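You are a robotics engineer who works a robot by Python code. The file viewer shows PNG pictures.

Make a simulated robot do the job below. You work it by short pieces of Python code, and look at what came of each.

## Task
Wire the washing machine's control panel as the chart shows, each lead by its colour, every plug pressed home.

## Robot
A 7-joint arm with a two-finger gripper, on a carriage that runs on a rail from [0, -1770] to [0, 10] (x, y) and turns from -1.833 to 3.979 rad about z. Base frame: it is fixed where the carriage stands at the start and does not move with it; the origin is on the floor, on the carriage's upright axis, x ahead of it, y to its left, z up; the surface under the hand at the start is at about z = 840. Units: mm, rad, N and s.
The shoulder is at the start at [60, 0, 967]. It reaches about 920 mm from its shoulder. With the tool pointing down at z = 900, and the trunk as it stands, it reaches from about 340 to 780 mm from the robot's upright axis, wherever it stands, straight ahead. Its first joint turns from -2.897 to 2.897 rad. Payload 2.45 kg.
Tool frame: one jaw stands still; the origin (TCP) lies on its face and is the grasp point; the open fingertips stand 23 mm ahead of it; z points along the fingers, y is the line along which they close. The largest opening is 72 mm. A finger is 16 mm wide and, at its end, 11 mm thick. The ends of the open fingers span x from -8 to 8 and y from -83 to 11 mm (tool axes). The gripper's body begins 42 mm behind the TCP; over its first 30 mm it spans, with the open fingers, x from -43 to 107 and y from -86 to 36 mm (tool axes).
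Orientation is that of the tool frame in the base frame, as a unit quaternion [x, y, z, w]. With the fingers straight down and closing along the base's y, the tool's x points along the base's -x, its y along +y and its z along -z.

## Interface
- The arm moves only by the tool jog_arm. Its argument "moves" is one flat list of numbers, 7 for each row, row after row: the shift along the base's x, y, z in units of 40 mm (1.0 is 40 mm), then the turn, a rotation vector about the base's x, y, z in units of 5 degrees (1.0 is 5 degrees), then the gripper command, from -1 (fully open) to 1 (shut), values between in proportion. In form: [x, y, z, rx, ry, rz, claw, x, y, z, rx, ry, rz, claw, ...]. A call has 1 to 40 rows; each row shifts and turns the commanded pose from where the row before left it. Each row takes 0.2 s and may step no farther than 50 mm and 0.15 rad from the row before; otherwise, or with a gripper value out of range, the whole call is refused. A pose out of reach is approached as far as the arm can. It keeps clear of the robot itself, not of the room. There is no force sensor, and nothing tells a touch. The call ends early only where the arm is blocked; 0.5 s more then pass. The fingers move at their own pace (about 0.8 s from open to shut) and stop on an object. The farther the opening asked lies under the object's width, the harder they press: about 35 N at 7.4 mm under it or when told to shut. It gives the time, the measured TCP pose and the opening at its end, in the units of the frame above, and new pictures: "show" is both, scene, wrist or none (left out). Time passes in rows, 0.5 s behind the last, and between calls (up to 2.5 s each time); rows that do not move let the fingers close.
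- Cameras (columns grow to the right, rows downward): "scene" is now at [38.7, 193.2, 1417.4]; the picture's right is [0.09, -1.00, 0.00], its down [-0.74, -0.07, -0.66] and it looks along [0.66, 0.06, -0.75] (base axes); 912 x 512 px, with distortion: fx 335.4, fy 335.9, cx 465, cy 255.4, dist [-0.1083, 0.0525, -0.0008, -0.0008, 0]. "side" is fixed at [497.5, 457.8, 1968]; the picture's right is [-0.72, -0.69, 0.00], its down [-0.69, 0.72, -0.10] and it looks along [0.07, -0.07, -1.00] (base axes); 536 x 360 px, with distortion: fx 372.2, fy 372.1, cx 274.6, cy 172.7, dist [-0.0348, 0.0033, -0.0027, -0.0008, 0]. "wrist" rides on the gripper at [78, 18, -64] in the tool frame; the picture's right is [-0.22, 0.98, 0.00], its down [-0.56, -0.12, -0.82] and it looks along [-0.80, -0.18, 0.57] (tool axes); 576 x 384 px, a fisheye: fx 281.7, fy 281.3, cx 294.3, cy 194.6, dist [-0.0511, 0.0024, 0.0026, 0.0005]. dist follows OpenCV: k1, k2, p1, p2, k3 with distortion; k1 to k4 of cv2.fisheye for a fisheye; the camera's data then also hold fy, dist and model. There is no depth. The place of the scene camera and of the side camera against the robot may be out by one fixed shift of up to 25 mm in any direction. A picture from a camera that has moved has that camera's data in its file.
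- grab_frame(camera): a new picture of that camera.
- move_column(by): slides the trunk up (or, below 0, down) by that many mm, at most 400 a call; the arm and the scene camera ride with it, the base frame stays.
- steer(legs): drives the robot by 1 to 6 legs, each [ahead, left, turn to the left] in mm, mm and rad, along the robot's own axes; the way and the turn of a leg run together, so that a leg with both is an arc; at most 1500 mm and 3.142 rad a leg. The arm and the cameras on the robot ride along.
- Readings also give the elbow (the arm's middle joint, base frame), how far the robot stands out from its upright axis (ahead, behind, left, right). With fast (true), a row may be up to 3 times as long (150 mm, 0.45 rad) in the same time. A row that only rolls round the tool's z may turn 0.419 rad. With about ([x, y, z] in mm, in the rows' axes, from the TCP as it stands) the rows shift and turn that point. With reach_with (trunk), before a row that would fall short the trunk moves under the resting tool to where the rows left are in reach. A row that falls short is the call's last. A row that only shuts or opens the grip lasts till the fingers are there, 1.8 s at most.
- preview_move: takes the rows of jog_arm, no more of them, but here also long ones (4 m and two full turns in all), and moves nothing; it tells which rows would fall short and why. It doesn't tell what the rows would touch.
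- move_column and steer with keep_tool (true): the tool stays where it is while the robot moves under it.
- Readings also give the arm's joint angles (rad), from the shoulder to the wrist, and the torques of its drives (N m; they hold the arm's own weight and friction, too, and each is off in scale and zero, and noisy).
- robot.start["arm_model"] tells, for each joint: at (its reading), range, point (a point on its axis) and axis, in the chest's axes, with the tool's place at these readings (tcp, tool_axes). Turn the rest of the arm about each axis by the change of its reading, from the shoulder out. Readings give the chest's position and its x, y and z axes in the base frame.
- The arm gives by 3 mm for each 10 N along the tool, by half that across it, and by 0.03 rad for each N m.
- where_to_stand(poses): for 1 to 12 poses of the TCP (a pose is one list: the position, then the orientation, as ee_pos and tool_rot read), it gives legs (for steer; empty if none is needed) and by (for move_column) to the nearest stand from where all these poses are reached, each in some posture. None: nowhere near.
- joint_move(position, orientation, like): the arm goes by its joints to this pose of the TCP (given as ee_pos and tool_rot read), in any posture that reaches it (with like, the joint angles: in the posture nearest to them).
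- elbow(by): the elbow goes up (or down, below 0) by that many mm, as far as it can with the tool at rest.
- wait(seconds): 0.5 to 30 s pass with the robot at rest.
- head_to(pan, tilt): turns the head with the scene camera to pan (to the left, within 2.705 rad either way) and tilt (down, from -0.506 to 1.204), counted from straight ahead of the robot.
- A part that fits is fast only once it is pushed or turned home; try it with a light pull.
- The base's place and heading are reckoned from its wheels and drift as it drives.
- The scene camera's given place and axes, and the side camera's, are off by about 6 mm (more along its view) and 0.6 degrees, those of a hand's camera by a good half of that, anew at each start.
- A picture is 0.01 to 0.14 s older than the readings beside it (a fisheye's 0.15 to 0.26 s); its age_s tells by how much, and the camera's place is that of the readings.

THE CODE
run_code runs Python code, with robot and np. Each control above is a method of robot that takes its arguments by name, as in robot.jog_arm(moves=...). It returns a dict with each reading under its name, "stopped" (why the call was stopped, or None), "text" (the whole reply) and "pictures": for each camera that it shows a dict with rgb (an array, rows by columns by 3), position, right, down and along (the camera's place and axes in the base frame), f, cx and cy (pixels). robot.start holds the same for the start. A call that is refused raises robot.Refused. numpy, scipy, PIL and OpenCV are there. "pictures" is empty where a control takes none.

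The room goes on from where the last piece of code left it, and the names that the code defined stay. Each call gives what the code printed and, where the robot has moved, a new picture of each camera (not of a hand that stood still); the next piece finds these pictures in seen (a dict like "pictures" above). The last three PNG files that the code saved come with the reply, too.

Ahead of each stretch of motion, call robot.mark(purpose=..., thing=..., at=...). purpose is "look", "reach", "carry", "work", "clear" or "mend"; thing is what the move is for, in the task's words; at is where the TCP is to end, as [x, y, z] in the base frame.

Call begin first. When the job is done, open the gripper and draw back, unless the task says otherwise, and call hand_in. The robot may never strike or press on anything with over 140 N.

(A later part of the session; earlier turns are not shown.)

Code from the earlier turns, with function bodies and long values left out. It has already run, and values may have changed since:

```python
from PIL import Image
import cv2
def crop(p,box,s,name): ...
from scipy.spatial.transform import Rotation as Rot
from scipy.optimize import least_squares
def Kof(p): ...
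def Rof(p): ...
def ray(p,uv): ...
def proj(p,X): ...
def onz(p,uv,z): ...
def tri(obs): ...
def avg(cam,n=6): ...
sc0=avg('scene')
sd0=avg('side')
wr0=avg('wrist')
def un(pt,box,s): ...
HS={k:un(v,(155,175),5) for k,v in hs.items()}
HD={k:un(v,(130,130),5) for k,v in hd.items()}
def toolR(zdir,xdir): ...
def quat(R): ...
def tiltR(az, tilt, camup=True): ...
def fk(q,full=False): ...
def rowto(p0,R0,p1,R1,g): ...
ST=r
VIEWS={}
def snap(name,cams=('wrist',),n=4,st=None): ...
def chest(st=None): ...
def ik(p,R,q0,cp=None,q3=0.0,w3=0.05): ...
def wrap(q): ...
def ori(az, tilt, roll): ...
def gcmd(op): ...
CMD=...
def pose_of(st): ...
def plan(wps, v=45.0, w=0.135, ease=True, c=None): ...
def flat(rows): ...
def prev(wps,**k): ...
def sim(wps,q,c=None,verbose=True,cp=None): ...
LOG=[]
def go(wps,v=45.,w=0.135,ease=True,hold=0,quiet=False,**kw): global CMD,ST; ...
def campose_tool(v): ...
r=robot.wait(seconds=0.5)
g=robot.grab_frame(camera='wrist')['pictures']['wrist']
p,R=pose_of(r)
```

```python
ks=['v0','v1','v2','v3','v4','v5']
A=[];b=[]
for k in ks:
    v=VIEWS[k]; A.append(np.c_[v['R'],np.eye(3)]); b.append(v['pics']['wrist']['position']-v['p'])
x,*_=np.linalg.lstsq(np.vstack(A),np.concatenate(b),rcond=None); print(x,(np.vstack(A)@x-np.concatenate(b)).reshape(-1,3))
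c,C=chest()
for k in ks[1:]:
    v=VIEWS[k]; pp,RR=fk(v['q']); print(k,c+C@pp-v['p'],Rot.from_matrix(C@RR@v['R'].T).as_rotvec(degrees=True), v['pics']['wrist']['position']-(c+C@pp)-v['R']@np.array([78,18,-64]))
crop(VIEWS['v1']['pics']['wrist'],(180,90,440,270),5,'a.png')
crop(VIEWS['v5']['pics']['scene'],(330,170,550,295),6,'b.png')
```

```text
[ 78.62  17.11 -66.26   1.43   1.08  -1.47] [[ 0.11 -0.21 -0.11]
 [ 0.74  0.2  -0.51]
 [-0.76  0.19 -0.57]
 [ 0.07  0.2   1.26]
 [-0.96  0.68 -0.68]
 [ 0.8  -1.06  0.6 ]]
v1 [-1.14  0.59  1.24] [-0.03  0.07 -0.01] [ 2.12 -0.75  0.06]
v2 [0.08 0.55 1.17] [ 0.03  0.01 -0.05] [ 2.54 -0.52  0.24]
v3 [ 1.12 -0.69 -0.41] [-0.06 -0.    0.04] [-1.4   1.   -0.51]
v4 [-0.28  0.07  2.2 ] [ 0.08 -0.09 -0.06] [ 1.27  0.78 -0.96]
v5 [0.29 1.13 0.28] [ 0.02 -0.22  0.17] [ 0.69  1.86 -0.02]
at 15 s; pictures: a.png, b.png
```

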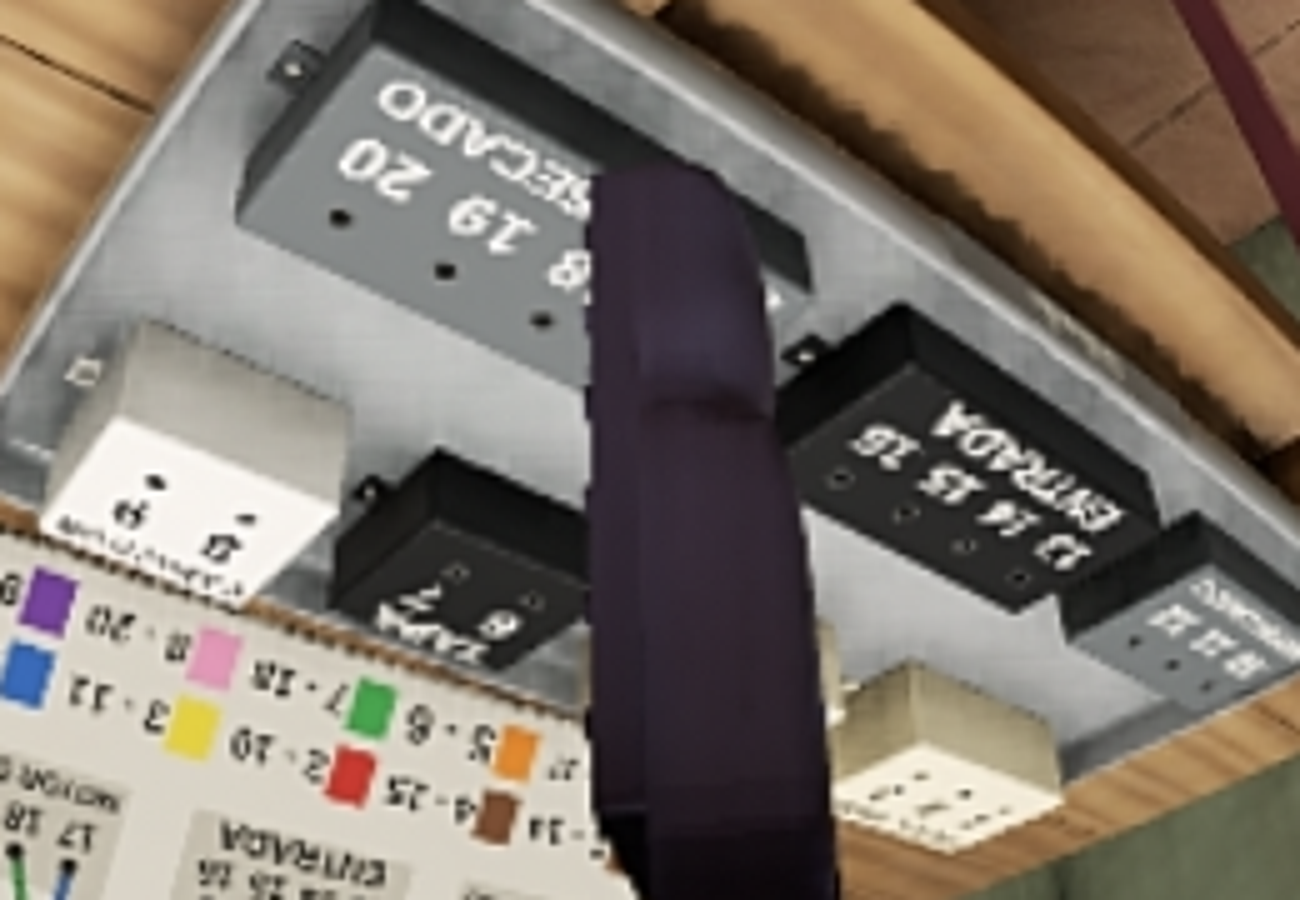

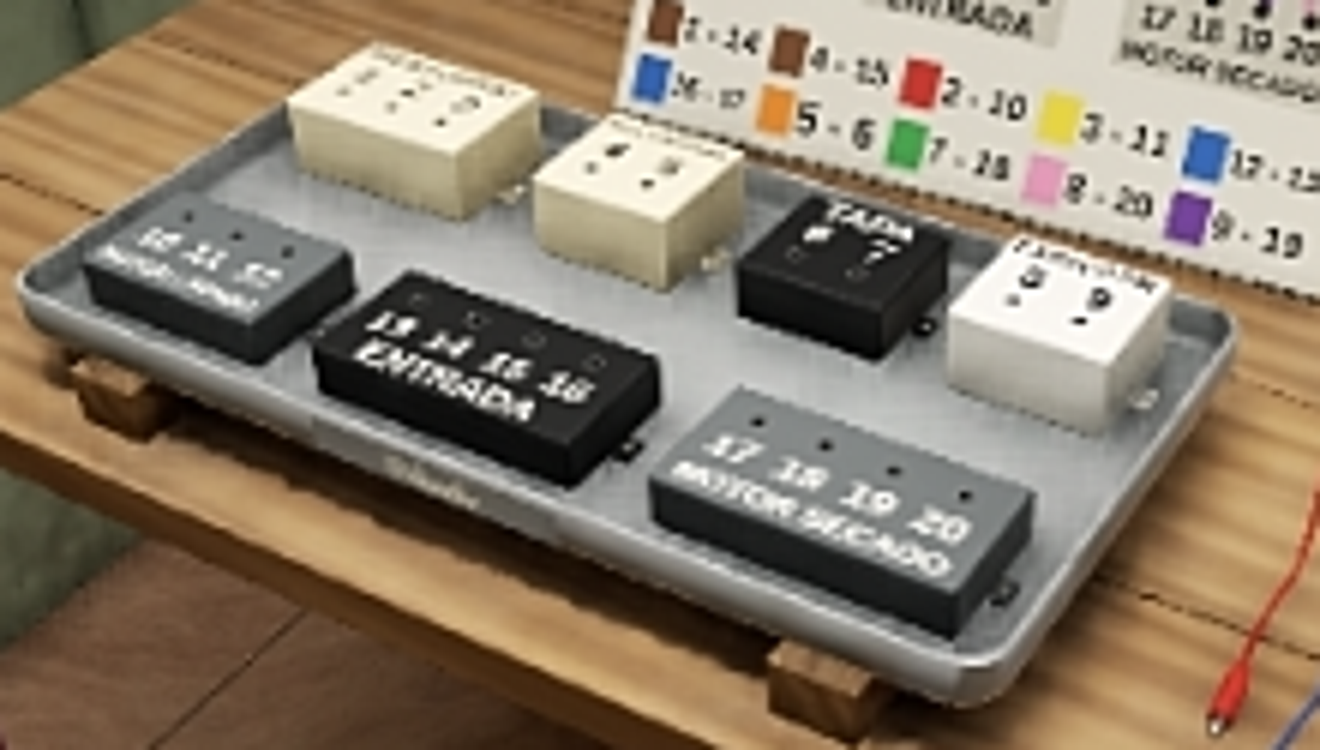

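```python
from scipy.ndimage import map_coordinates, gaussian_filter
def gray(p): return p['rgb'].astype(float)@np.array([.3,.59,.11])
def refine_hole(p,uv,z,rad=4.6,search=2.0):
    # centre of point symmetry of the socket's disc in the plane z
    G=gray(p); X0=onz(p,uv,z)[0]
    rr,tt=np.meshgrid(np.arange(0.6,rad,0.35),np.linspace(0,2*np.pi,24,endpoint=False),indexing='ij')
    off=np.c_[(rr*np.cos(tt)).ravel(),(rr*np.sin(tt)).ravel(),0*rr.ravel()]
    J=(proj(p,[X0+[1,0,0],X0+[0,1,0]])-proj(p,X0)).T
    o=off[:,:2]@J.T; c0=proj(p,X0)[0]
    def cost(d):
        u=c0+J@d+o; I=map_coordinates(G,[u[:,1],u[:,0]],order=1,mode='nearest').reshape(rr.shape)
        return np.sum((I-I.mean(1,keepdims=True))**2)/(np.sum((I-I.mean())**2)+1e-6)
    best=min(((cost(np.array([a,b])),a,b) for a in np.arange(-search,search+.01,.5) for b in np.arange(-search,search+.01,.5)))
    from scipy.optimize import minimize
    s=minimize(cost,best[1:],method='Nelder-Mead',options=dict(xatol=.01,fatol=1e-4,initial_simplex=np.array(best[1:])+np.array([[0,0],[.3,0],[0,.3]])))
    return c0+J@s.x,s.fun
BL=[(1,2,3),(4,5),(6,7),(8,9),(10,11,12),(13,14,15,16),(17,18,19,20)]
Z0={k:(920 if k in(1,2,3,4,5,8,9) else 909 if k in(6,7) else 905) for k in range(1,21)}
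clk=dict(v2={1:(390,203),2:(387,177),3:(384,146),4:(377,33),10:(543,250),11:(551,227),12:(561,200),13:(595,111),14:(613,65),15:(634,13)},
v3={1:(589,87),2:(642,124),3:(699,166),4:(865,313),5:(916,367),6:(1006,487),7:(1035,527),8:(1098,614),9:(1113,641),10:(431,269),11:(474,311),12:(522,356),15:(707,529),17:(896,705),18:(924,729),19:(949,751)},
v4={1:(162,77),2:(188,70),3:(219,64),4:(334,47),5:(387,42),6:(563,54),7:(637,63),8:(824,94),9:(895,118),10:(142,243),11:(165,246),12:(192,249),13:(280,262),14:(325,269),15:(378,277),16:(437,288),18:(699,342),19:(772,360),20:(842,377)},
v5={8:(46,246),9:(65,217),17:(138,402),18:(158,391),19:(181,378),20:(210,364)})
OBS=[]
for vk,d in clk.items():
    for k,pt in d.items():
        uv=un(pt,(0,0),2); u2,c=refine_hole(VIEWS[vk]['pics']['wrist'],uv,Z0[k]); OBS.append((vk,'wrist',k,u2,c,np.linalg.norm(u2-uv)))
for k,pt in {20:(340,217),19:(445,271),18:(542,320),16:(840,477),15:(906,512),14:(964,545),13:(1017,576),12:(1134,641),11:(1172,664),10:(1207,686),9:(155,482),8:(246,519),7:(456,572),6:(531,600)}.items():
    uv=un(pt,(180,90),5); u2,c=refine_hole(VIEWS['v1']['pics']['wrist'],uv,Z0[k],rad=6); OBS.append(('v1','wrist',k,u2,c,np.linalg.norm(u2-uv)))
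for k in HD:
    u2,c=refine_hole(sd0,HD[k],Z0[k]+20,rad=7); OBS.append(('v0','side',k,u2,c,np.linalg.norm(u2-HD[k])))
print([(o[0],o[2],round(o[4],2),round(o[5],2)) for o in OBS])
def toolpose(v):
    # fuse the three noisy sources
    w=v['pics']['wrist']; Rc=Rof(w); R=Rot.from_matrix([v['R'],Rc@RC0.T]).mean().as_matrix()
    return (v['p']+w['position']-R@TC0)/2,R
RC0=Rot.from_matrix([campose_tool(VIEWS[k])[1] for k in ks]).mean().as_matrix(); TC0=np.array([78,18,-64.])
print(Rot.from_matrix(RC0).as_rotvec(degrees=True))
def mkcam(base,pos,Rc):
    p=dict(base); p['position']=pos; p['right'],p['down'],p['along']=Rc.T; return p
def ba(OBS,H0,hand0=np.zeros(6),verbose=True,extra=None):
    vks=sorted({o[0] for o in OBS if o[1]=='wrist'}); TP={k:toolpose(VIEWS[k]) for k in vks}
    def unpack(x):
        ang,pitch=x[0],x[1]; H={}; e=np.array([np.sin(ang),-np.cos(ang),0])
        for i,b in enumerate(BL):
            for j,k in enumerate(b): H[k]=x[2+3*i:5+3*i]+e*pitch*j
        return H,x[23:29],x[29:35],{k:x[35+6*i:41+6*i] for i,k in enumerate(vks)}
    def cams(h,sd,dv):
        C={}
        for k in vks:
            p,R=TP[k]; R=Rot.from_rotvec(dv[k][3:],degrees=True).as_matrix()@R; p=p+dv[k][:3]
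            C[k,'wrist']=mkcam(VIEWS[k]['pics']['wrist'],p+R@(TC0+h[:3]),R@Rot.from_rotvec(h[3:],degrees=True).as_matrix()@RC0)
        C['v0','side']=mkcam(sd0,sd0['position']+sd[:3],Rot.from_rotvec(sd[3:],degrees=True).as_matrix()@Rof(sd0))
        return C
    groups={}
    for o in OBS: groups.setdefault((o[0],o[1]),[]).append(o)
    def res(x,parts=False):
        H,h,sd,dv=unpack(x); C=cams(h,sd,dv); out={}
        for g,L in groups.items(): out[g]=proj(C[g],[H[o[2]] for o in L])-np.array([o[3] for o in L])
        if parts: return out
        r=[v.ravel()/0.2 for v in out.values()]+[h[:3]/2.5,h[3:]/0.35,sd[:3]/20,sd[3:]/1]+[np.r_[d[:3]/0.55,d[3:]/0.07] for d in dv.values()]
        return np.concatenate(r)
    x0=np.r_[0,32,np.concatenate([H0[b[0]] for b in BL]),hand0,np.zeros(6+6*len(vks))]
    s=least_squares(res,x0,loss='soft_l1',f_scale=2.); H,h,sd,dv=unpack(s.x)
    cov=np.linalg.inv(s.jac.T@s.jac); sg=np.sqrt(np.diag(cov))
    if verbose:
        print('ang',np.degrees(s.x[0]),'pitch',s.x[1],'hand',h,'+-',sg[23:29],'side',sd)
        for i,b in enumerate(BL): print(b,H[b[0]],sg[2+3*i:5+3*i])
        for g,v in res(s.x,True).items(): print(g,'rms %.2f'%np.sqrt((v**2).mean()),dv.get(g[0]))
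    return H,h,sd,cams(h,sd,dv)
H0={k:tri([(sc0,HS[k]),(sd0,HD[k])])[0]+[7,-2,-22] for k in HS}
H,HAND,SIDE,CAMS=ba([o for o in OBS if o[4]<0.5],H0)
c,C=chest(); SH=c+C@np.array([60,0,0]); print(SH,{k:round(float(np.linalg.norm((H[k]-SH)[:2])),1) for k in H})
```

```text
[('v2', 1, np.float64(0.06), np.float64(0.7)), ('v2', 2, np.float64(0.03), np.float64(0.48)), ('v2', 3, np.float64(0.03), np.float64(0.41)), ('v2', 4, np.float64(0.01), np.float64(0.22)), ('v2', 10, np.float64(0.06), np.float64(0.77)), ('v2', 11, np.float64(0.05), np.float64(0.51)), ('v2', 12, np.float64(0.03), np.float64(0.42)), ('v2', 13, np.float64(0.09), np.float64(0.42)), ('v2', 14, np.float64(0.04), np.float64(0.33)), ('v2', 15, np.float64(0.03), np.float64(0.23)), ('v3', 1, np.float64(0.01), np.float64(0.3)), ('v3', 2, np.float64(0.0), np.float64(0.05)), ('v3', 3, np.float64(0.0), np.float64(0.22)), ('v3', 4, np.float64(0.0), np.float64(0.28)), ('v3', 5, np.float64(0.0), np.float64(0.33)), ('v3', 6, np.float64(0.06), np.float64(0.46)), ('v3', 7, np.float64(0.09), np.float64(0.32)), ('v3', 8, np.float64(0.02), np.float64(0.49)), ('v3', 9, np.float64(0.03), np.float64(0.41)), ('v3', 10, np.float64(0.02), np.float64(0.11)), ('v3', 11, np.float64(0.02), np.float64(0.23)), ('v3', 12, np.float64(0.32), np.float64(0.1)), ('v3', 15, np.float64(0.26), np.float64(0.66)), ('v3', 17, np.float64(0.16), np.float64(0.37)), ('v3', 18, np.float64(0.03), np.float64(0.38)), ('v3', 19, np.float64(0.05), np.float64(0.34)), ('v4', 1, np.float64(0.04), np.float64(0.25)), ('v4', 2, np.float64(0.03), np.float64(0.05)), ('v4', 3, np.float64(0.02), np.float64(0.53)), ('v4', 4, np.float64(0.01), np.float64(0.56)), ('v4', 5, np.float64(0.01), np.float64(0.4)), ('v4', 6, np.float64(0.04), np.float64(0.3)), ('v4', 7, np.float64(0.04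), np.float64(0.6)), ('v4', 8, np.float64(0.01), np.float64(0.37)), ('v4', 9, np.float64(0.0), np.float64(0.26)), ('v4', 10, np.float64(0.04), np.float64(0.35)), ('v4', 11, np.float64(0.04), np.float64(0.16)), ('v4', 12, np.float64(0.03), np.float64(0.15)), ('v4', 13, np.float64(0.04), np.float64(0.13)), ('v4', 14, np.float64(0.05), np.float64(0.19)), ('v4', 15, np.float64(0.05), np.float64(0.32)), ('v4', 16, np.float64(0.1), np.float64(0.17)), ('v4', 18, np.float64(0.06), np.float64(0.26)), ('v4', 19, np.float64(0.02), np.float64(0.25)), ('v4', 20, np.float64(0.04), np.float64(0.41)), ('v5', 8, np.float64(0.02), np.float64(0.33)), ('v5', 9, np.float64(0.02), np.float64(0.6)), ('v5', 17, np.float64(0.06), np.float64(0.32)), ('v5', 18, np.float64(0.02), np.float64(0.29)), ('v5', 19, np.float64(0.03), np.float64(0.33)), ('v5', 20, np.float64(0.02), np.float64(0.49)), ('v1', 20, np.float64(0.02), np.float64(0.17)), ('v1', 19, np.float64(0.02), np.float64(0.04)), ('v1', 18, np.float64(0.02), np.float64(0.12)), ('v1', 16, np.float64(0.19), np.float64(0.12)), ('v1', 15, np.float64(0.39), np.float64(0.15)), ('v1', 14, np.float64(0.34), np.float64(1.28)), ('v1', 13, np.float64(0.13), np.float64(0.42)), ('v1', 12, np.float64(0.12), np.float64(0.14)), ('v1', 11, np.float64(0.16), np.float64(0.16)), ('v1', 10, np.float64(0.16), np.float64(0.14)), ('v1', 9, np.float64(0.04), np.float64(0.1)), ('v1', 8, np.float64(0.04), np.float64(0.1)), ('v1', 7, np.float64(0.4), np.float64(0.1)), ('v1', 6, np.float64(0.38), np.float64(1.38)), ('v0', 1, np.float64(0.02), np.float64(0.24)), ('v0', 2, np.float64(0.02), np.float64(0.08)), ('v0', 3, np.float64(0.02), np.float64(0.06)), ('v0', 4, np.float64(0.01), np.float64(0.05)), ('v0', 5, np.float64(0.02), np.float64(0.19)), ('v0', 6, np.float64(0.35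), np.float64(0.09)), ('v0', 7, np.float64(0.35), np.float64(0.38)), ('v0', 8, np.float64(0.03), np.float64(0.17)), ('v0', 9, np.float64(0.01), np.float64(0.04)), ('v0', 10, np.float64(0.02), np.float64(0.19)), ('v0', 11, np.float64(0.04), np.float64(0.19)), ('v0', 12, np.float64(0.08), np.float64(0.23)), ('v0', 13, np.float64(0.01), np.float64(0.23)), ('v0', 14, np.float64(0.02), np.float64(0.22)), ('v0', 15, np.float64(0.02), np.float64(0.2)), ('v0', 16, np.float64(0.02), np.float64(0.18)), ('v0', 17, np.float64(0.02), np.float64(0.08)), ('v0', 18, np.float64(0.02), np.float64(0.14)), ('v0', 19, np.float64(0.01), np.float64(0.08)), ('v0', 20, np.float64(0.01), np.float64(0.1))]
[-39.02 -48.75  93.63]
ang -0.07597772083141208 pitch 31.885427367681242 hand [ 0.92 -0.96 -1.26  0.06  0.11 -0.04] +- [0.52 0.46 1.31 0.07 0.08 0.09] side [  7.98  -3.9  -12.87   0.07   0.15  -0.14]
(1, 2, 3) [598.41 795.78 920.79] [0.97 1.18 1.48]
(4, 5) [598.36 640.34 920.98] [0.83 0.83 1.48]
(6, 7) [598.48 525.69 908.73] [0.75 0.64 1.51]
(8, 9) [598.38 416.01 920.83] [0.71 0.53 1.5 ]
(10, 11, 12) [485.98 801.06 903.91] [0.76 1.23 1.47]
(13, 14, 15, 16) [486.02 658.3  902.96] [0.63 0.92 1.48]
(17, 18, 19, 20) [485.93 478.05 904.74] [0.54 0.6  1.49]
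('v2', 'wrist') rms 0.11 [-0.51 -0.41  0.32 -0.    0.02 -0.06]
('v3', 'wrist') rms 5.70 [ 0.1  -0.06 -0.3   0.17  0.04 -0.3 ]
('v4', 'wrist') rms 0.11 [ 0.42  0.47 -0.27 -0.17 -0.01  0.15]
('v5', 'wrist') rms 0.07 [-0.02  0.21 -0.36 -0.02  0.    0.01]
('v1', 'wrist') rms 0.44 [-0.02 -0.19  0.7  -0.02 -0.11  0.06]
('v0', 'side') rms 0.10 None
[ 38.11  54.01 968.  ] {1: 929.6, 2: 904.3, 3: 879.5, 4: 811.0, 5: 788.2, 6: 732.5, 7: 712.3, 8: 667.0, 9: 650.3, 10: 871.0, 11: 843.8, 12: 816.9, 13: 752.2, 14: 726.8, 15: 701.9, 16: 677.7, 17: 616.7, 18: 595.2, 19: 574.7, 20: 555.2}
at 15 s; pictures: none, as the robot has not moved
```

```python
for o in OBS:
    e=proj(CAMS[o[0],o[1]],H[o[2]])[0]-o[3]
    if np.linalg.norm(e)>0.6: print(o[0],o[2],e)
OBS=[(o[0],o[1],14,*o[3:]) if (o[0]=='v3' and o[2]==15) else o for o in OBS]
OBS=[o for o in OBS if np.linalg.norm(proj(CAMS[o[0],o[1]],H[o[2]])[0]-o[3])<0.9]
H,HAND,SIDE,CAMS=ba(OBS,H)
print({k:round(float(np.linalg.norm((H[k]-SH)[:2])),1) for k in H})
def wcam(v,h=None):
    h=HAND if h is None else h
    p,R=toolpose(v); return mkcam(v['pics']['wrist'],p+R@(TC0+h[:3]),R@Rot.from_rotvec(h[3:],degrees=True).as_matrix()@RC0)
def ortho(cam,cx,cy,z,hw,hh,s,order=3):
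    # top view: up = +x, right = -y
    u=np.arange(-hw,hw,1/s)+.5/s; w=np.arange(-hh,hh,1/s)+.5/s; U,W=np.meshgrid(u,w)
    uv=proj(cam,np.c_[(cx-W).ravel(),(cy-U).ravel(),np.full(U.size,z)]).reshape(*U.shape,2).astype(np.float32)
    return cv2.remap(cam['rgb'],uv[...,0],uv[...,1],cv2.INTER_CUBIC)
def hp(im,s=6):
    g=im.astype(float)@[.3,.59,.11]; return g-gaussian_filter(g,s)
# table height: seam in v4,v5,v1
for z in (836,838,840,842,844):
    a=hp(ortho(CAMS['v5','wrist'],515,240,z,80,25,2)); b=hp(ortho(CAMS['v4','wrist'],515,240,z,80,25,2)); c_=hp(ortho(CAMS['v1','wrist'],515,240,z,80,25,2))
    print(z,[round(np.corrcoef(x.ravel(),y.ravel())[0,1],3) for x,y in((a,b),(a,c_),(b,c_))])
ims=[ortho(CAMS[k,'wrist'],460,170,845.5,120,80,5) for k in('v5','v1')]
Image.fromarray(ims[0]).save('a.png'); Image.fromarray(ims[1]).save('b.png')
Image.fromarray(ortho(CAMS['v3','wrist'],540,700,921,150,140,3.5)).save('c.png')
```

```text
v3 15 [23.78 21.77]
v1 14 [ 1.42 -0.21]
v1 6 [1.61 0.53]
ang -0.07597342771598717 pitch 31.861002734669473 hand [ 0.77 -1.21 -1.04  0.01  0.07 -0.02] +- [0.52 0.45 1.29 0.07 0.08 0.09] side [  2.23  -6.48 -13.96   0.2   -0.16  -0.13]
(1, 2, 3) [598.25 795.82 920.67] [0.95 1.16 1.47]
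(4, 5) [598.25 640.51 920.71] [0.81 0.81 1.46]
(6, 7) [598.3  525.81 908.67] [0.74 0.63 1.5 ]
(8, 9) [598.21 416.01 920.62] [0.7  0.52 1.48]
(10, 11, 12) [485.96 800.94 904.07] [0.75 1.21 1.45]
(13, 14, 15, 16) [485.85 657.47 904.08] [0.62 0.9  1.47]
(17, 18, 19, 20) [485.78 478.08 904.62] [0.53 0.58 1.47]
('v2', 'wrist') rms 0.08 [-0.45 -0.54  0.24  0.02  0.03 -0.06]
('v3', 'wrist') rms 0.09 [ 0.1   0.16 -0.43  0.13  0.02 -0.26]
('v4', 'wrist') rms 0.06 [ 0.34  0.31 -0.13 -0.12 -0.02  0.2 ]
('v5', 'wrist') rms 0.07 [-0.1   0.19 -0.2  -0.01  0.01  0.02]
('v1', 'wrist') rms 0.12 [ 0.09 -0.15  0.56 -0.   -0.07  0.03]
('v0', 'side') rms 0.07 None
{1: 929.5, 2: 904.3, 3: 879.5, 4: 811.0, 5: 788.2, 6: 732.4, 7: 712.3, 8: 666.9, 9: 650.1, 10: 870.9, 11: 843.7, 12: 816.9, 13: 751.4, 14: 726.1, 15: 701.2, 16: 677.0, 17: 616.6, 18: 595.1, 19: 574.6, 20: 555.2}
836 [np.float64(-0.134), np.float64(-0.089), np.float64(-0.311)]
838 [np.float64(-0.008), np.float64(-0.258), np.float64(-0.236)]
840 [np.float64(0.142), np.float64(-0.034), np.float64(0.268)]
842 [np.float64(0.35), np.float64(0.707), np.float64(0.558)]
844 [np.float64(0.604), np.float64(0.384), np.float64(0.272)]
at 15 s; pictures: a.png, b.png, c.png
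```

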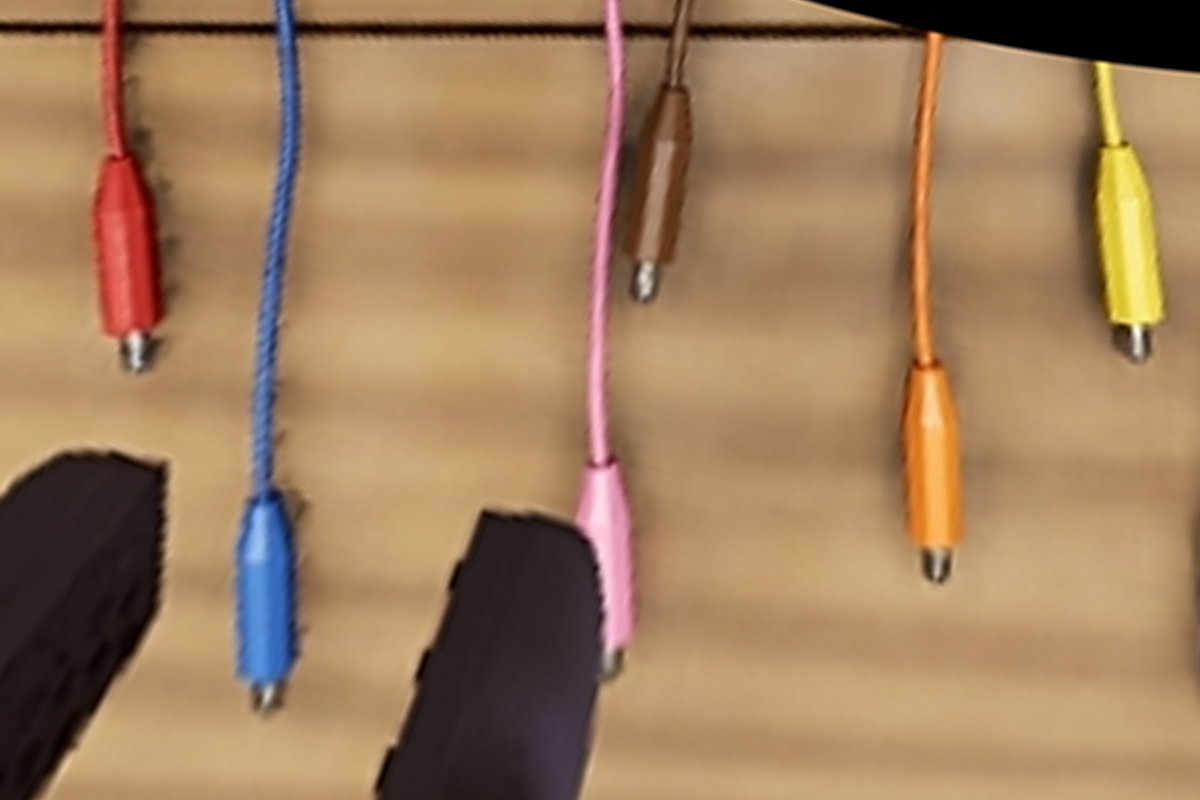

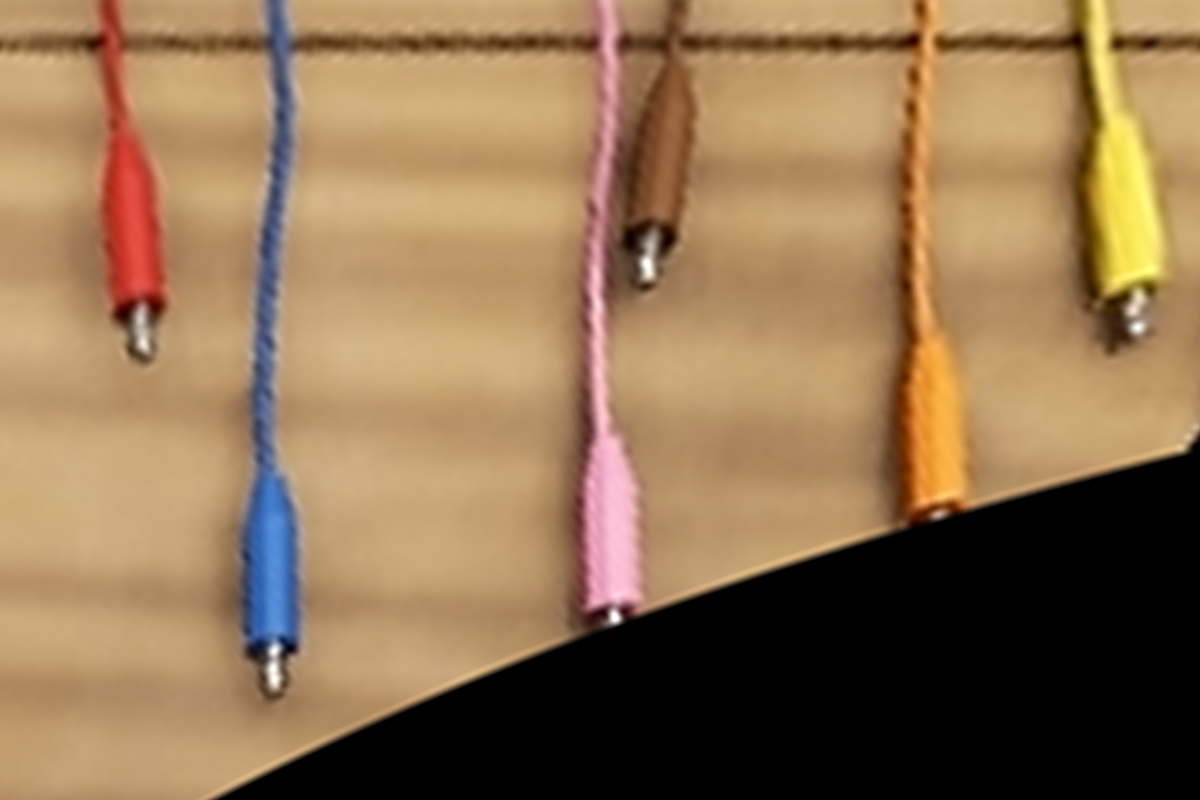

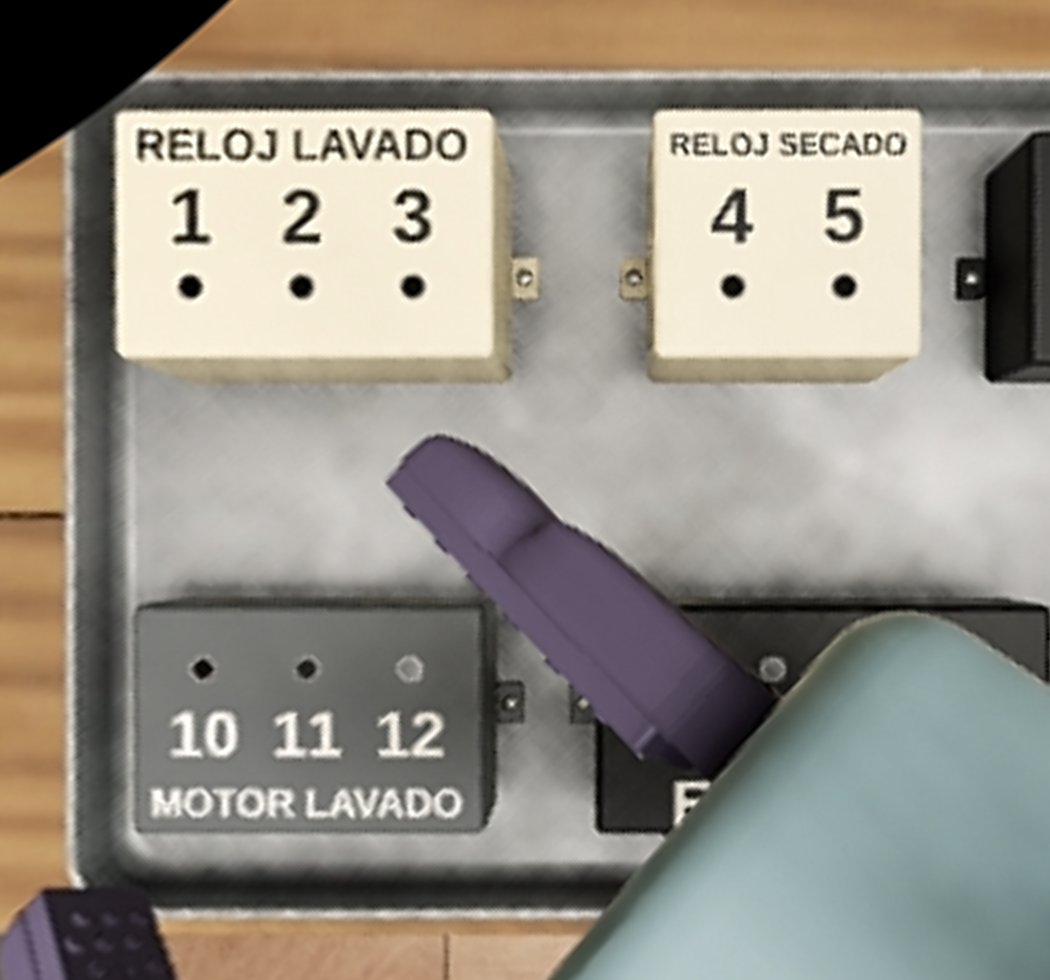

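```python
from scipy.spatial import ConvexHull
DIM=dict(R=5.8,L1=24.,L2=35.,r2=3.2,rp=2.5,Lp=10.)
def perp(d):
    a=np.cross(d,[0.3,0.5,0.81]); a/=np.linalg.norm(a); return a,np.cross(d,a)
def sil3d(cpos,P,d,D=None):
    # silhouette samples: 3D points, outward 3D normals, kind. P: centre of the sleeve's front face, d: pin direction
    D=D or DIM; w=cpos-P; ax=w@d; e1=w-ax*d; h=np.linalg.norm(e1); e1/=h; e2=np.cross(d,e1)
    pts=[];nr=[];kind=[]
    def add(s,r,ph,n_ax,k):
        rad=np.cos(ph)*e1+np.sin(ph)*e2; pts.append(P+s*d+r*rad); nr.append(rad*np.sqrt(1-n_ax**2)+n_ax*d); kind.append(k)
    for sg in(1,-1):
        ph=sg*np.arccos(np.clip(D['R']/h,-1,1))
        for s in np.linspace(-1.5,-D['L1']+1,12): add(s,D['R'],ph,0,'side')
        for t in np.linspace(.2,.85,5):
            s=-D['L1']-t*(D['L2']-D['L1']); r=D['R']+t*(D['r2']-D['R']); m=(D['R']-D['r2'])/(D['L2']-D['L1'])
            add(s,r,sg*np.arccos(np.clip((r+m*(ax-s))/h,-1,1)),-m,'taper')
        for s in np.linspace(1.5,D['Lp']-D['rp'],5): add(s,D['rp'],sg*np.pi/2,0,'pin')
    # front rim: near half if seen from behind, else far half
    for ph in ((-1.05,-.8,-.55,-.25,0,.25,.55,.8,1.05) if ax<0 else (np.pi-1.0,np.pi-.75,np.pi+.75,np.pi+1.0,-1.05,-.8,-.55,-.25,0,.25,.55,.8,1.05)):
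        add(0,D['R'],ph,(0.999 if (ax<0 or abs(ph)>2) else -0.999),'rim')
    C=P+(D['Lp']-D['rp'])*d; v=cpos-C; v/=np.linalg.norm(v); t1=d-(d@v)*v; t1/=np.linalg.norm(t1); t2=np.cross(v,t1)
    for a in np.linspace(-1,1,7): n=np.cos(a)*t1+np.sin(a)*t2; pts.append(C+D['rp']*n); nr.append(n); kind.append('tip')
    return np.array(pts),np.array(nr),np.array(kind)
def hitbox(o,X,lo,hi):
    d=X-o; d=np.where(np.abs(d)<1e-9,1e-9,d); t1=(np.array(lo)-o)/d; t2=(np.array(hi)-o)/d
    a=np.minimum(t1,t2).max(1); b=np.maximum(t1,t2).min(1); return (a<b)&(a<1)&(b>0)
def visible(cam,X,P,d,kind,tool=None,D=None):
    D=D or DIM; ok=np.ones(len(X),bool); o=cam['position']
    ax=(o-P)@d
    if ax<0:
        for i in np.where((kind=='pin')|(kind=='tip'))[0]:
            s=(X[i]-P)@d; t=s/(s-ax); Y=X[i]+t*(o-X[i]); ok[i]=np.linalg.norm(Y-P)>D['R']+0.8
    if tool is not None:
        p,R,op=tool; ot=R.T@(o-p); Xt=(X-p)@R
        ok&=~hitbox(ot,Xt,[-8.6,0.0,-45],[8.6,12.5,23.6]); ok&=~hitbox(ot,Xt,[-8.6,-op-12.5,-45],[8.6,-op+.3,23.6]); ok&=~hitbox(ot,Xt,[-20,-88,-90],[20,38,-42])
    return ok
def lab(cam):
    if '_lab' not in cam:
        L=cv2.cvtColor(cam['rgb'].astype(np.float32)/255,cv2.COLOR_RGB2Lab); cam['_lab']=L*np.array([0.7,1.3,1.3],np.float32)
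    return cam['_lab']
def edges(cam,uv,n,rng):
    L=lab(cam); t=np.arange(-rng-.75,rng+.76,.25); tg=np.c_[-n[:,1],n[:,0]]; I=0
    for w in(-.7,0,.7):
        U=(uv[:,None]+t[None,:,None]*n[:,None]+w*tg[:,None]).astype(np.float32); I=I+cv2.remap(L,U[...,0],U[...,1],cv2.INTER_CUBIC)/3
    g=np.linalg.norm(I[:,6:]-I[:,:-6],axis=2); tt=t[3:-3]; gs=g*np.exp(-.5*(tt/(rng*.9))**2); j=np.clip(gs.argmax(1),1,len(tt)-2); i=np.arange(len(j))
    a,b,c=g[i,j-1],g[i,j],g[i,j+1]; dd=np.clip((a-c)/(2*np.minimum(a-2*b+c,-1e-6)),-1,1)
    return tt[j]+dd*.25,b
def fitplug(views,model,x0,prior=None,rngs=(3,2,1.5,1.2),kinds=None,ret=False):
    # views: list of (cam,tool); model(x,i)->(P,d,D)
    x=np.array(x0,float)
    for rng in rngs:
        T=[]
        for i,(cam,tool) in enumerate(views):
            P,d,D=model(x,i); X,N,kd=sil3d(cam['position'],P,d,D); uv=proj(cam,X); n=proj(cam,X+.2*N)-uv; n/=np.linalg.norm(n,axis=1)[:,None]
            hh,ww=cam['rgb'].shape[:2]; ok=visible(cam,X,P,d,kd,tool,D)&(uv[:,0]>3)&(uv[:,0]<ww-4)&(uv[:,1]>3)&(uv[:,1]<hh-4)
            if kinds: ok&=np.isin(kd,kinds)
            off,g=edges(cam,uv,n,rng); T.append((uv+off[:,None]*n,n,ok*np.clip(g/15,0,1),len(X)))
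        def res(x):
            r=[]
            for i,(cam,tool) in enumerate(views):
                P,d,D=model(x,i); X,_,_=sil3d(cam['position'],P,d,D); u,n,w,m=T[i]
                r.append(np.sum((proj(cam,X)-u)*n,1)*w/0.35 if len(X)==m else np.full(m,3.))
            if prior: r.append(prior(x))
            return np.concatenate(r)
        s=least_squares(res,x,loss='cauchy',f_scale=1.2); x=s.x
    sg=np.sqrt(np.diag(np.linalg.pinv(s.jac.T@s.jac))); nn=sum((t[2]>0).sum() for t in T)
    return x,sg,float(np.sqrt(np.sum(s.fun**2)/max(nn,1))*.35)
def overlay(cam,plugs,name=None,pad=22,s=8,tool=None,pts=(),box=None):
    U=[]
    for P,d in plugs:
        X,N,kd=sil3d(cam['position'],P,d); U.append((proj(cam,X),visible(cam,X,P,d,kd,tool)))
    if box is None:
        A=np.vstack([u for u,_ in U]+[proj(cam,q) for q in pts]); box=(int(A[:,0].min()-pad),int(A[:,1].min()-pad),int(A[:,0].max()+pad),int(A[:,1].max()+pad))
    s=min(s,900/max(box[2]-box[0],box[3]-box[1]))
    im=Image.fromarray(cam['rgb']).crop(box); im=np.array(im.resize((int(im.width*s),int(im.height*s)),Image.BICUBIC))
    f=lambda u:tuple(int(round(v)) for v in ((u-np.array(box[:2])+.5)*s-.5))
    for uv,ok in U:
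        for u,o in zip(uv,ok): cv2.circle(im,f(u),2 if o else 1,(0,255,255) if o else (255,0,255),-1)
    for q in pts:
        for u in proj(cam,q): cv2.circle(im,f(u),1,(0,255,0),-1)
    if name: Image.fromarray(im).save(name)
    return im
def hcat(ims,name):
    h=max(i.shape[0] for i in ims); Image.fromarray(np.hstack([np.pad(i,((0,h-i.shape[0]),(0,4),(0,0))) for i in ims])).save(name)
def dirv(az,el=0): az,el=np.radians([az,el]); return np.array([np.cos(az)*np.cos(el),np.sin(az)*np.cos(el),np.sin(el)])
o2w=lambda u,w:(460-(w/5-80),170-(u/5-120))
init=dict(red=(o2w(138,322),184),blueA=(o2w(268,668),181),brownA=(o2w(650,248),172),orange=(o2w(936,532),182),yellow=(o2w(1131,306),187))
tl=lambda k:(*toolpose(VIEWS[k]),VIEWS[k].get('op',72))
PL={}
for nm,(xy,az) in init.items():
    V=[(CAMS[k,'wrist'],tl(k)) for k in('v5','v1','v4')]
    def model(x,i): return x[:3],dirv(x[3],x[4]),dict(R=x[5],L1=x[6],L2=35.,r2=x[7],rp=x[8],Lp=x[9])
    x,sg,e=fitplug(V,model,[*xy,848,az,0,5.8,24,3.2,2.5,10]); print(nm,x,e); PL[nm]=x
hcat([overlay(CAMS['v5','wrist'],[(PL[k][:3],dirv(*PL[k][3:5]))],pad=8) for k in PL],'a.png')
v=VIEWS['v3']; cam=wcam(v); p,R=toolpose(v)
pts=[np.array([p+R@np.array([x,y,z]) for x in(-8,8) for z in np.arange(-20,23.1,1)]+[p+R@np.array([x,y,23]) for x in np.arange(-8,8.1,1)]) for y in(0,11,-72.2)]
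overlay(cam,[],'b.png',pts=pts,box=(110,105,360,245),s=5)
```

```text
red [475.91 262.07 847.68 185.22   0.45   5.39  24.47   2.52   1.03   8.03] 0.2902936192540721
blueA [408.71 235.72 847.45 181.3    0.15   5.29  25.23   2.27   1.13   9.97] 0.2568630917051824
brownA [489.97 161.46 846.61 174.67   1.13   6.87  11.18   6.66  -0.02   6.74] 0.30960019418606205
orange [434.91 103.53 848.63 182.02   2.54   5.09  24.51   2.24   2.58   9.04] 0.35567967197425565
yellow [477.8   64.17 848.72 184.2    5.21   5.05  18.53   3.19   0.83   7.17] 0.3645559581455516
at 15 s; pictures: a.png, b.png
```

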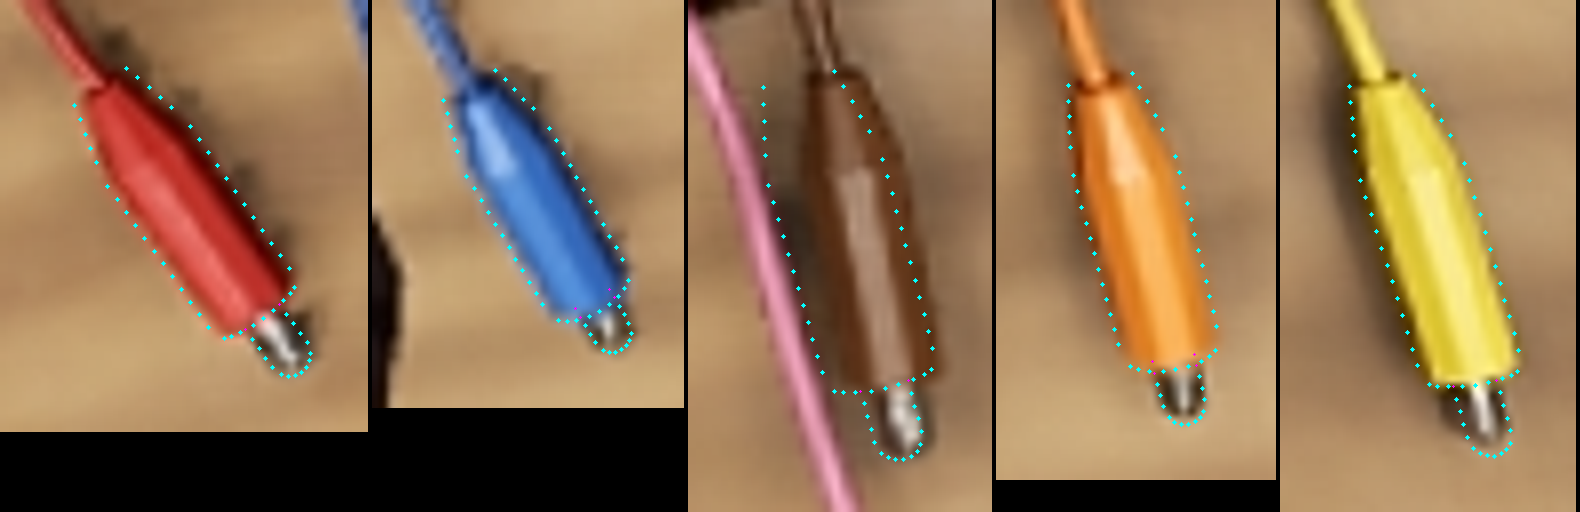

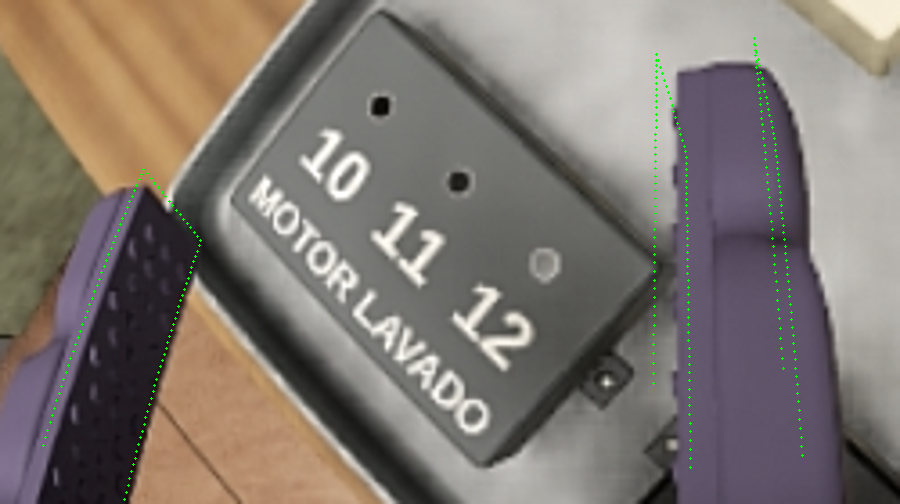

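```python
DIM.update(R=5.25,L1=24.5,L2=35.,r2=2.7,rp=2.4,Lp=9.6)
def cr(p,box,s,gam=1.):
    im=Image.fromarray((255*(p['rgb']/255.)**gam).astype(np.uint8)).crop(box); return np.array(im.resize((int(im.width*s),int(im.height*s)),Image.BICUBIC))
hcat([cr(VIEWS['v3']['pics']['wrist'],(130,148,175,193),10,.6),cr(VIEWS['v4']['pics']['wrist'],(162,138,207,183),10,.6),cr(VIEWS['v5']['pics']['wrist'],(210,128,255,173),10,.6)],'a.png')
hcat([cr(VIEWS['v3']['pics']['wrist'],(290,114,345,169),10,.6),cr(VIEWS['v2']['pics']['wrist'],(130,148,175,193),10,.6)],'b.png')
```

```text
at 15 s; pictures: a.png, b.png
```

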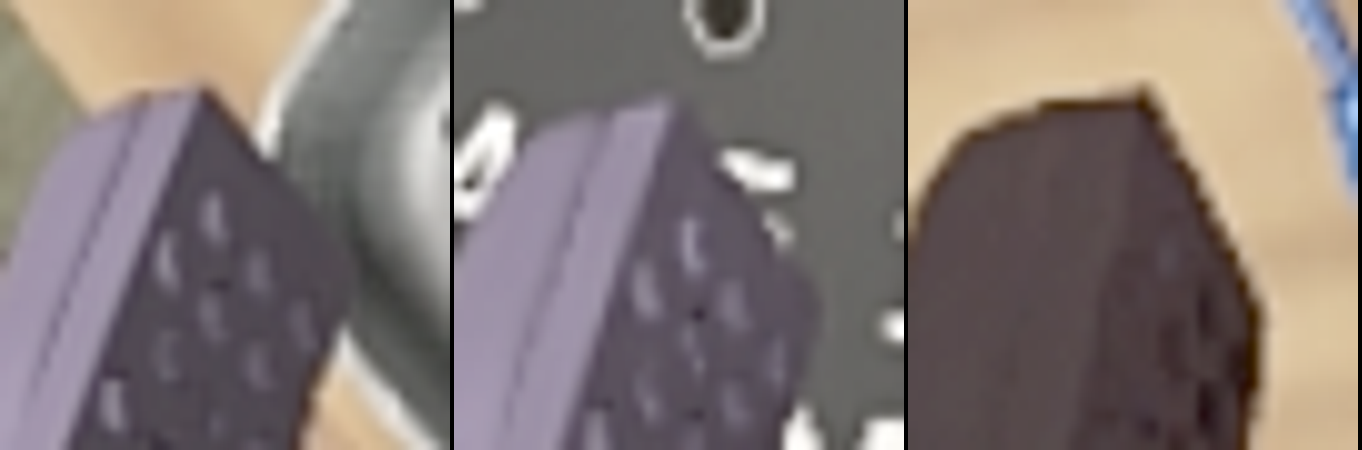

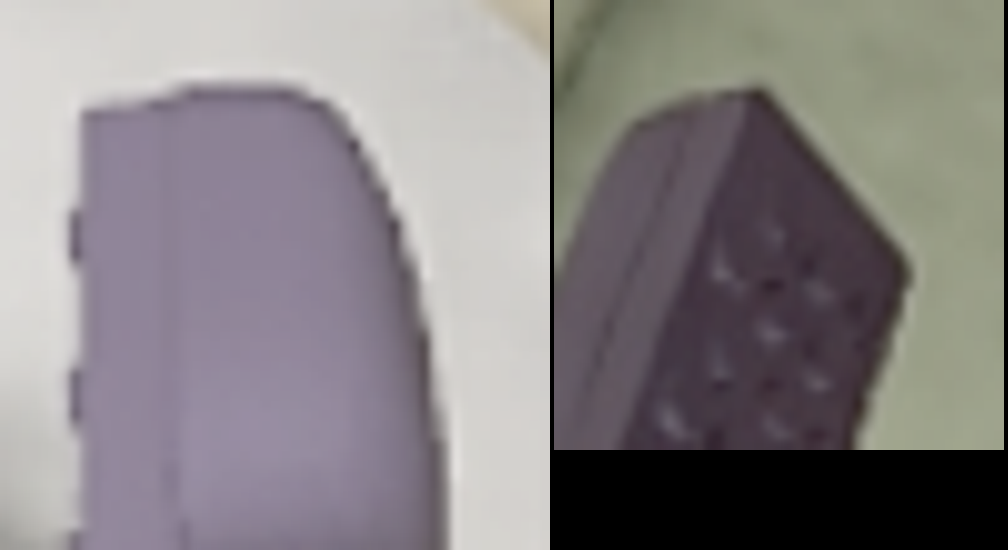

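```python
def tcam(base=None,h=None):
    h=HAND if h is None else h
    return mkcam(base or wr0,TC0+h[:3],Rot.from_rotvec(h[3:],degrees=True).as_matrix()@RC0)
T=tcam()
near=[(72.2,un((206,84),(130,148),10)),(46.9,un((672-454,92),(162,138),10)),(25.7,un((1146-908,86),(210,128),10))]
far=[(72.2,un((915-554,271),(130,148),10)),(46.9,un((828-454,294),(162,138),10)),(25.7,un((1266-908,316),(210,128),10))]
for L in(near,far):
    ob=[]
    for op,uv in L: c=dict(T); c['position']=T['position']+[0,op,0]; ob.append((c,uv))
    X,e=tri(ob); print(X,e)
    if L is near: Xn=X
d=ray(T,un((82,108),(290,114),10))[0]
for x in (8,Xn[0]): print(T['position']+d*(x-T['position'][0])/d[0])
# brown plug, lying flat
ZP=847.7
V=[(CAMS[k,'wrist'],tl(k)) for k in('v5','v1')]
x,sg,e=fitplug(V,lambda x,i:(np.r_[x[:2],ZP],dirv(x[2]),DIM),[490,160,171],rngs=(1.5,1.2,1,1)); print(x,sg,e)
hcat([overlay(c,[(np.r_[x[:2],ZP],dirv(x[2]))],pad=10) for c,_ in V],'a.png')
```

```text
[ 7.44 -0.64 20.3 ] [1.4853983974277452, 2.4747281503711216, 1.0179148729043925]
[-8.26 -0.89 21.05] [1.3011381737620764, 2.2200870275566245, 0.9437866589376006]
[ 8.    2.35 19.42]
[ 7.44  2.23 20.09]
[489.94 160.49 170.63] [0.12 0.11 0.34] 0.43306070312892625
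at 15 s; pictures: a.png
```

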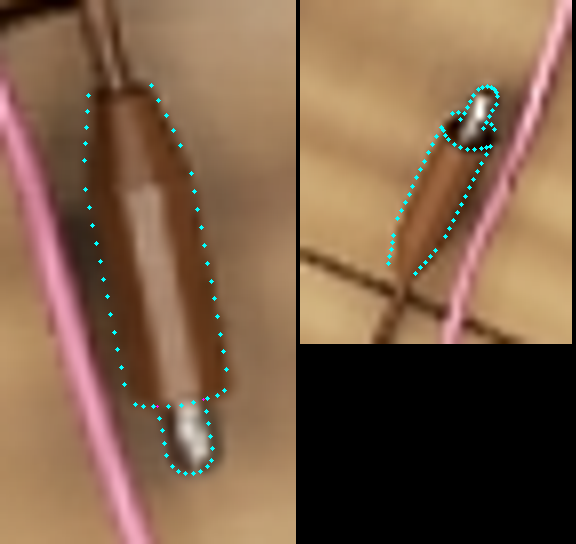

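```python
ST=r if 'ee_pos' in r else ST
v=snap('v5b',('wrist',))
a=gray(VIEWS['v5']['pics']['wrist']); b=gray(v['pics']['wrist'])
for box in((180,10,300,110),(380,20,520,120),(195,128,255,200),(20,130,150,230)):
    s=np.s_[box[1]:box[3],box[0]:box[2]]; W=np.eye(2,3,dtype=np.float32)
    cc,W=cv2.findTransformECC(a[s].astype(np.float32),b[s].astype(np.float32),W,cv2.MOTION_TRANSLATION,(3,100,1e-6),None,1); print(box,W[:,2])
print(v['pics']['wrist']['age_s'],ST['t'])
for op,uv in near+far:
    d=ray(T,uv)[0]; x=7.9 if any(uv is u for _,u in near) else -7.9
    print(op,T['position']+d*(x-T['position'][0])/d[0])
```

```text
(180, 10, 300, 110) [-0.14 -0.3 ]
(380, 20, 520, 120) [ 0.11 -0.25]
(195, 128, 255, 200) [ 0.29 -0.03]
(20, 130, 150, 230) [ 0.16 -0.42]
0.229 15.5
72.2 [  7.9  -70.3   19.61]
46.9 [  7.9  -50.13  20.06]
25.7 [  7.9  -24.94  19.59]
72.2 [ -7.9  -71.    20.42]
46.9 [ -7.9  -50.18  21.09]
25.7 [ -7.9  -25.4   20.61]
at 15 s; pictures: none, as the robot has not moved
```

```python
import inspect
HP=np.array([1.3,-1.8,0.9]); HPS=np.array([.6,.5,.6])
def ba(OBS,H0,verbose=True,pitch_sd=0.15):
    vks=sorted({o[0] for o in OBS if o[1]=='wrist'}); TP={k:toolpose(VIEWS[k]) for k in vks}
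    def unpack(x):
        ang,pitch=x[0],x[1]; H={}; e=np.array([np.sin(ang),-np.cos(ang),0])
        for i,b in enumerate(BL):
            for j,k in enumerate(b): H[k]=x[2+3*i:5+3*i]+e*pitch*j
        return H,x[23:29],x[29:35],{k:x[35+6*i:41+6*i] for i,k in enumerate(vks)}
    def cams(h,sd,dv):
        C={}
        for k in vks:
            p,R=TP[k]; R=Rot.from_rotvec(dv[k][3:],degrees=True).as_matrix()@R; p=p+dv[k][:3]
            C[k,'wrist']=mkcam(VIEWS[k]['pics']['wrist'],p+R@(TC0+h[:3]),R@Rot.from_rotvec(h[3:],degrees=True).as_matrix()@RC0)
        C['v0','side']=mkcam(sd0,sd0['position']+sd[:3],Rot.from_rotvec(sd[3:],degrees=True).as_matrix()@Rof(sd0))
        return C
    groups={}
    for o in OBS: groups.setdefault((o[0],o[1]),[]).append(o)
    def res(x,parts=False):
        H,h,sd,dv=unpack(x); C=cams(h,sd,dv); out={}
        for g,L in groups.items(): out[g]=proj(C[g],[H[o[2]] for o in L])-np.array([o[3] for o in L])
        if parts: return out
        r=[v.ravel()/0.15 for v in out.values()]+[(h[:3]-HP)/HPS,h[3:]/0.35,sd[:3]/20,sd[3:]/1,[(x[1]-32)/pitch_sd]]
        r+=[np.r_[d[:3]/0.55,d[3:]/0.08]/(2 if k in('v2','v3','v4','v5') else 1) for k,d in dv.items()]
        return np.concatenate(r)
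    x0=np.r_[0,32,np.concatenate([H0[b[0]] for b in BL]),HAND,SIDE,np.zeros(6*len(vks))]
    s=least_squares(res,x0,loss='soft_l1',f_scale=2.); H,h,sd,dv=unpack(s.x)
    sg=np.sqrt(np.diag(np.linalg.inv(s.jac.T@s.jac)))
    if verbose:
        print('ang %.3f pitch %.3f'%(np.degrees(s.x[0]),s.x[1]),'hand',h,'+-',sg[23:29],'side',sd)
        for i,b in enumerate(BL): print(b,H[b[0]],sg[2+3*i:5+3*i])
        for g,v in list(res(s.x,True).items())[-8:]: print(g,'rms %.2f'%np.sqrt((v**2).mean()),dv.get(g[0]))
    return H,h,sd,cams(h,sd,dv)
H,HAND,SIDE,CAMS=ba(OBS,H); print(np.linalg.norm((H[1]-SH)[:2]))
for nm in('red','blueA','orange','brownA'):
    V=[(CAMS[k,'wrist'],tl(k)) for k in('v5','v1','v4')]
    x0=np.r_[PL[nm][:3],PL[nm][3]] if nm!='brownA' else [490,160.4,847.7,170.6]
    x,sg,e=fitplug(V,lambda x,i:(x[:3],dirv(x[3]),DIM),np.array(x0)+[0,0,-2,0],rngs=(2,1.5,1,1)); print(nm,x,e); PL[nm]=x
def settle(name,cams=('wrist',),n=3):
    global ST
    ST=robot.wait(seconds=0.5); return snap(name,cams,n)
def grasp_pose(P,d,R,s,over,lat=0.):
    # TCP such that the plug's axis point at s lies at tool (0,-(R+lat),over)
    return P+s*d-R@np.array([0,-(5.0+lat),over])
P=PL['brownA'][:3].copy(); P[2]=np.mean([PL[k][2] for k in('red','blueA','orange')]); azp=PL['brownA'][3]; d=dirv(azp)
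A1=(azp-180,-9,-180); pg=grasp_pose(P,d,ori(*A1),-17,19.7,lat=12); print(P,pg)
go([(pg+[0,0,22],A1,gcmd(25.7))],v=40,hold=2); v=snap('g1a')
cam=wcam(v); x,sg,e=fitplug([(cam,tl('g1a'))],lambda x,i:(np.r_[x[:2],P[2]],dirv(x[2]),DIM),[*P[:2],azp]); print(x,sg,e)
overlay(cam,[(np.r_[x[:2],P[2]],dirv(x[2]))],'a.png',tool=tl('g1a'),pad=50)
```

```text
ang -0.068 pitch 31.964 hand [ 1.14 -1.52  0.74  0.03 -0.02 -0.05] +- [0.46 0.4  0.58 0.09 0.08 0.12] side [  5.81  -7.24 -13.28   0.28   0.    -0.13]
(1, 2, 3) [599.27 797.38 918.6 ] [1.   1.09 1.01]
(4, 5) [599.2  641.6  918.66] [0.8  0.8  0.96]
(6, 7) [599.21 526.66 906.58] [0.72 0.66 0.98]
(8, 9) [599.16 416.58 918.49] [0.71 0.59 0.97]
(10, 11, 12) [486.57 802.63 902.03] [0.89 1.07 1.04]
(13, 14, 15, 16) [486.43 658.76 901.94] [0.68 0.79 1.01]
(17, 18, 19, 20) [486.39 478.77 902.48] [0.56 0.54 0.97]
('v2', 'wrist') rms 0.07 [-0.65 -0.53  0.42 -0.05  0.1  -0.15]
('v3', 'wrist') rms 0.07 [ 0.41 -0.17 -0.93  0.28  0.08 -0.31]
('v4', 'wrist') rms 0.05 [ 0.08  0.27 -0.46 -0.11 -0.01  0.17]
('v5', 'wrist') rms 0.05 [ 0.5  -0.03 -0.52 -0.03 -0.02  0.05]
('v1', 'wrist') rms 0.11 [-0.09  0.12  0.38 -0.   -0.06  0.04]
('v0', 'side') rms 0.07 None
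931.3951211615168
red [476.62 262.43 845.32 184.72] 0.3574951453329829
blueA [409.09 235.83 845.35 181.15] 0.36811728071156624
orange [435.56 103.33 845.7  182.53] 0.34265139715865234
brownA [490.91 160.6  845.06 170.64] 0.4445511622278924
[490.91 160.6  845.46] [507.96 140.56 864.91]
t 16.8 n 6 pos [506.1 140.2 886.9] err [-1.86 -0.36 -0.01] rot err [ 0.17 -0.16  0.03] op 25.7 q [ 0.99  0.62  0.39  1.82 -0.49  1.04 -2.88] chestz 967.9
[487.68 161.3  172.09] [0.11 0.1  0.35] 0.3556011544840035
at 17 s; pictures: scene, wrist, side, a.png
```

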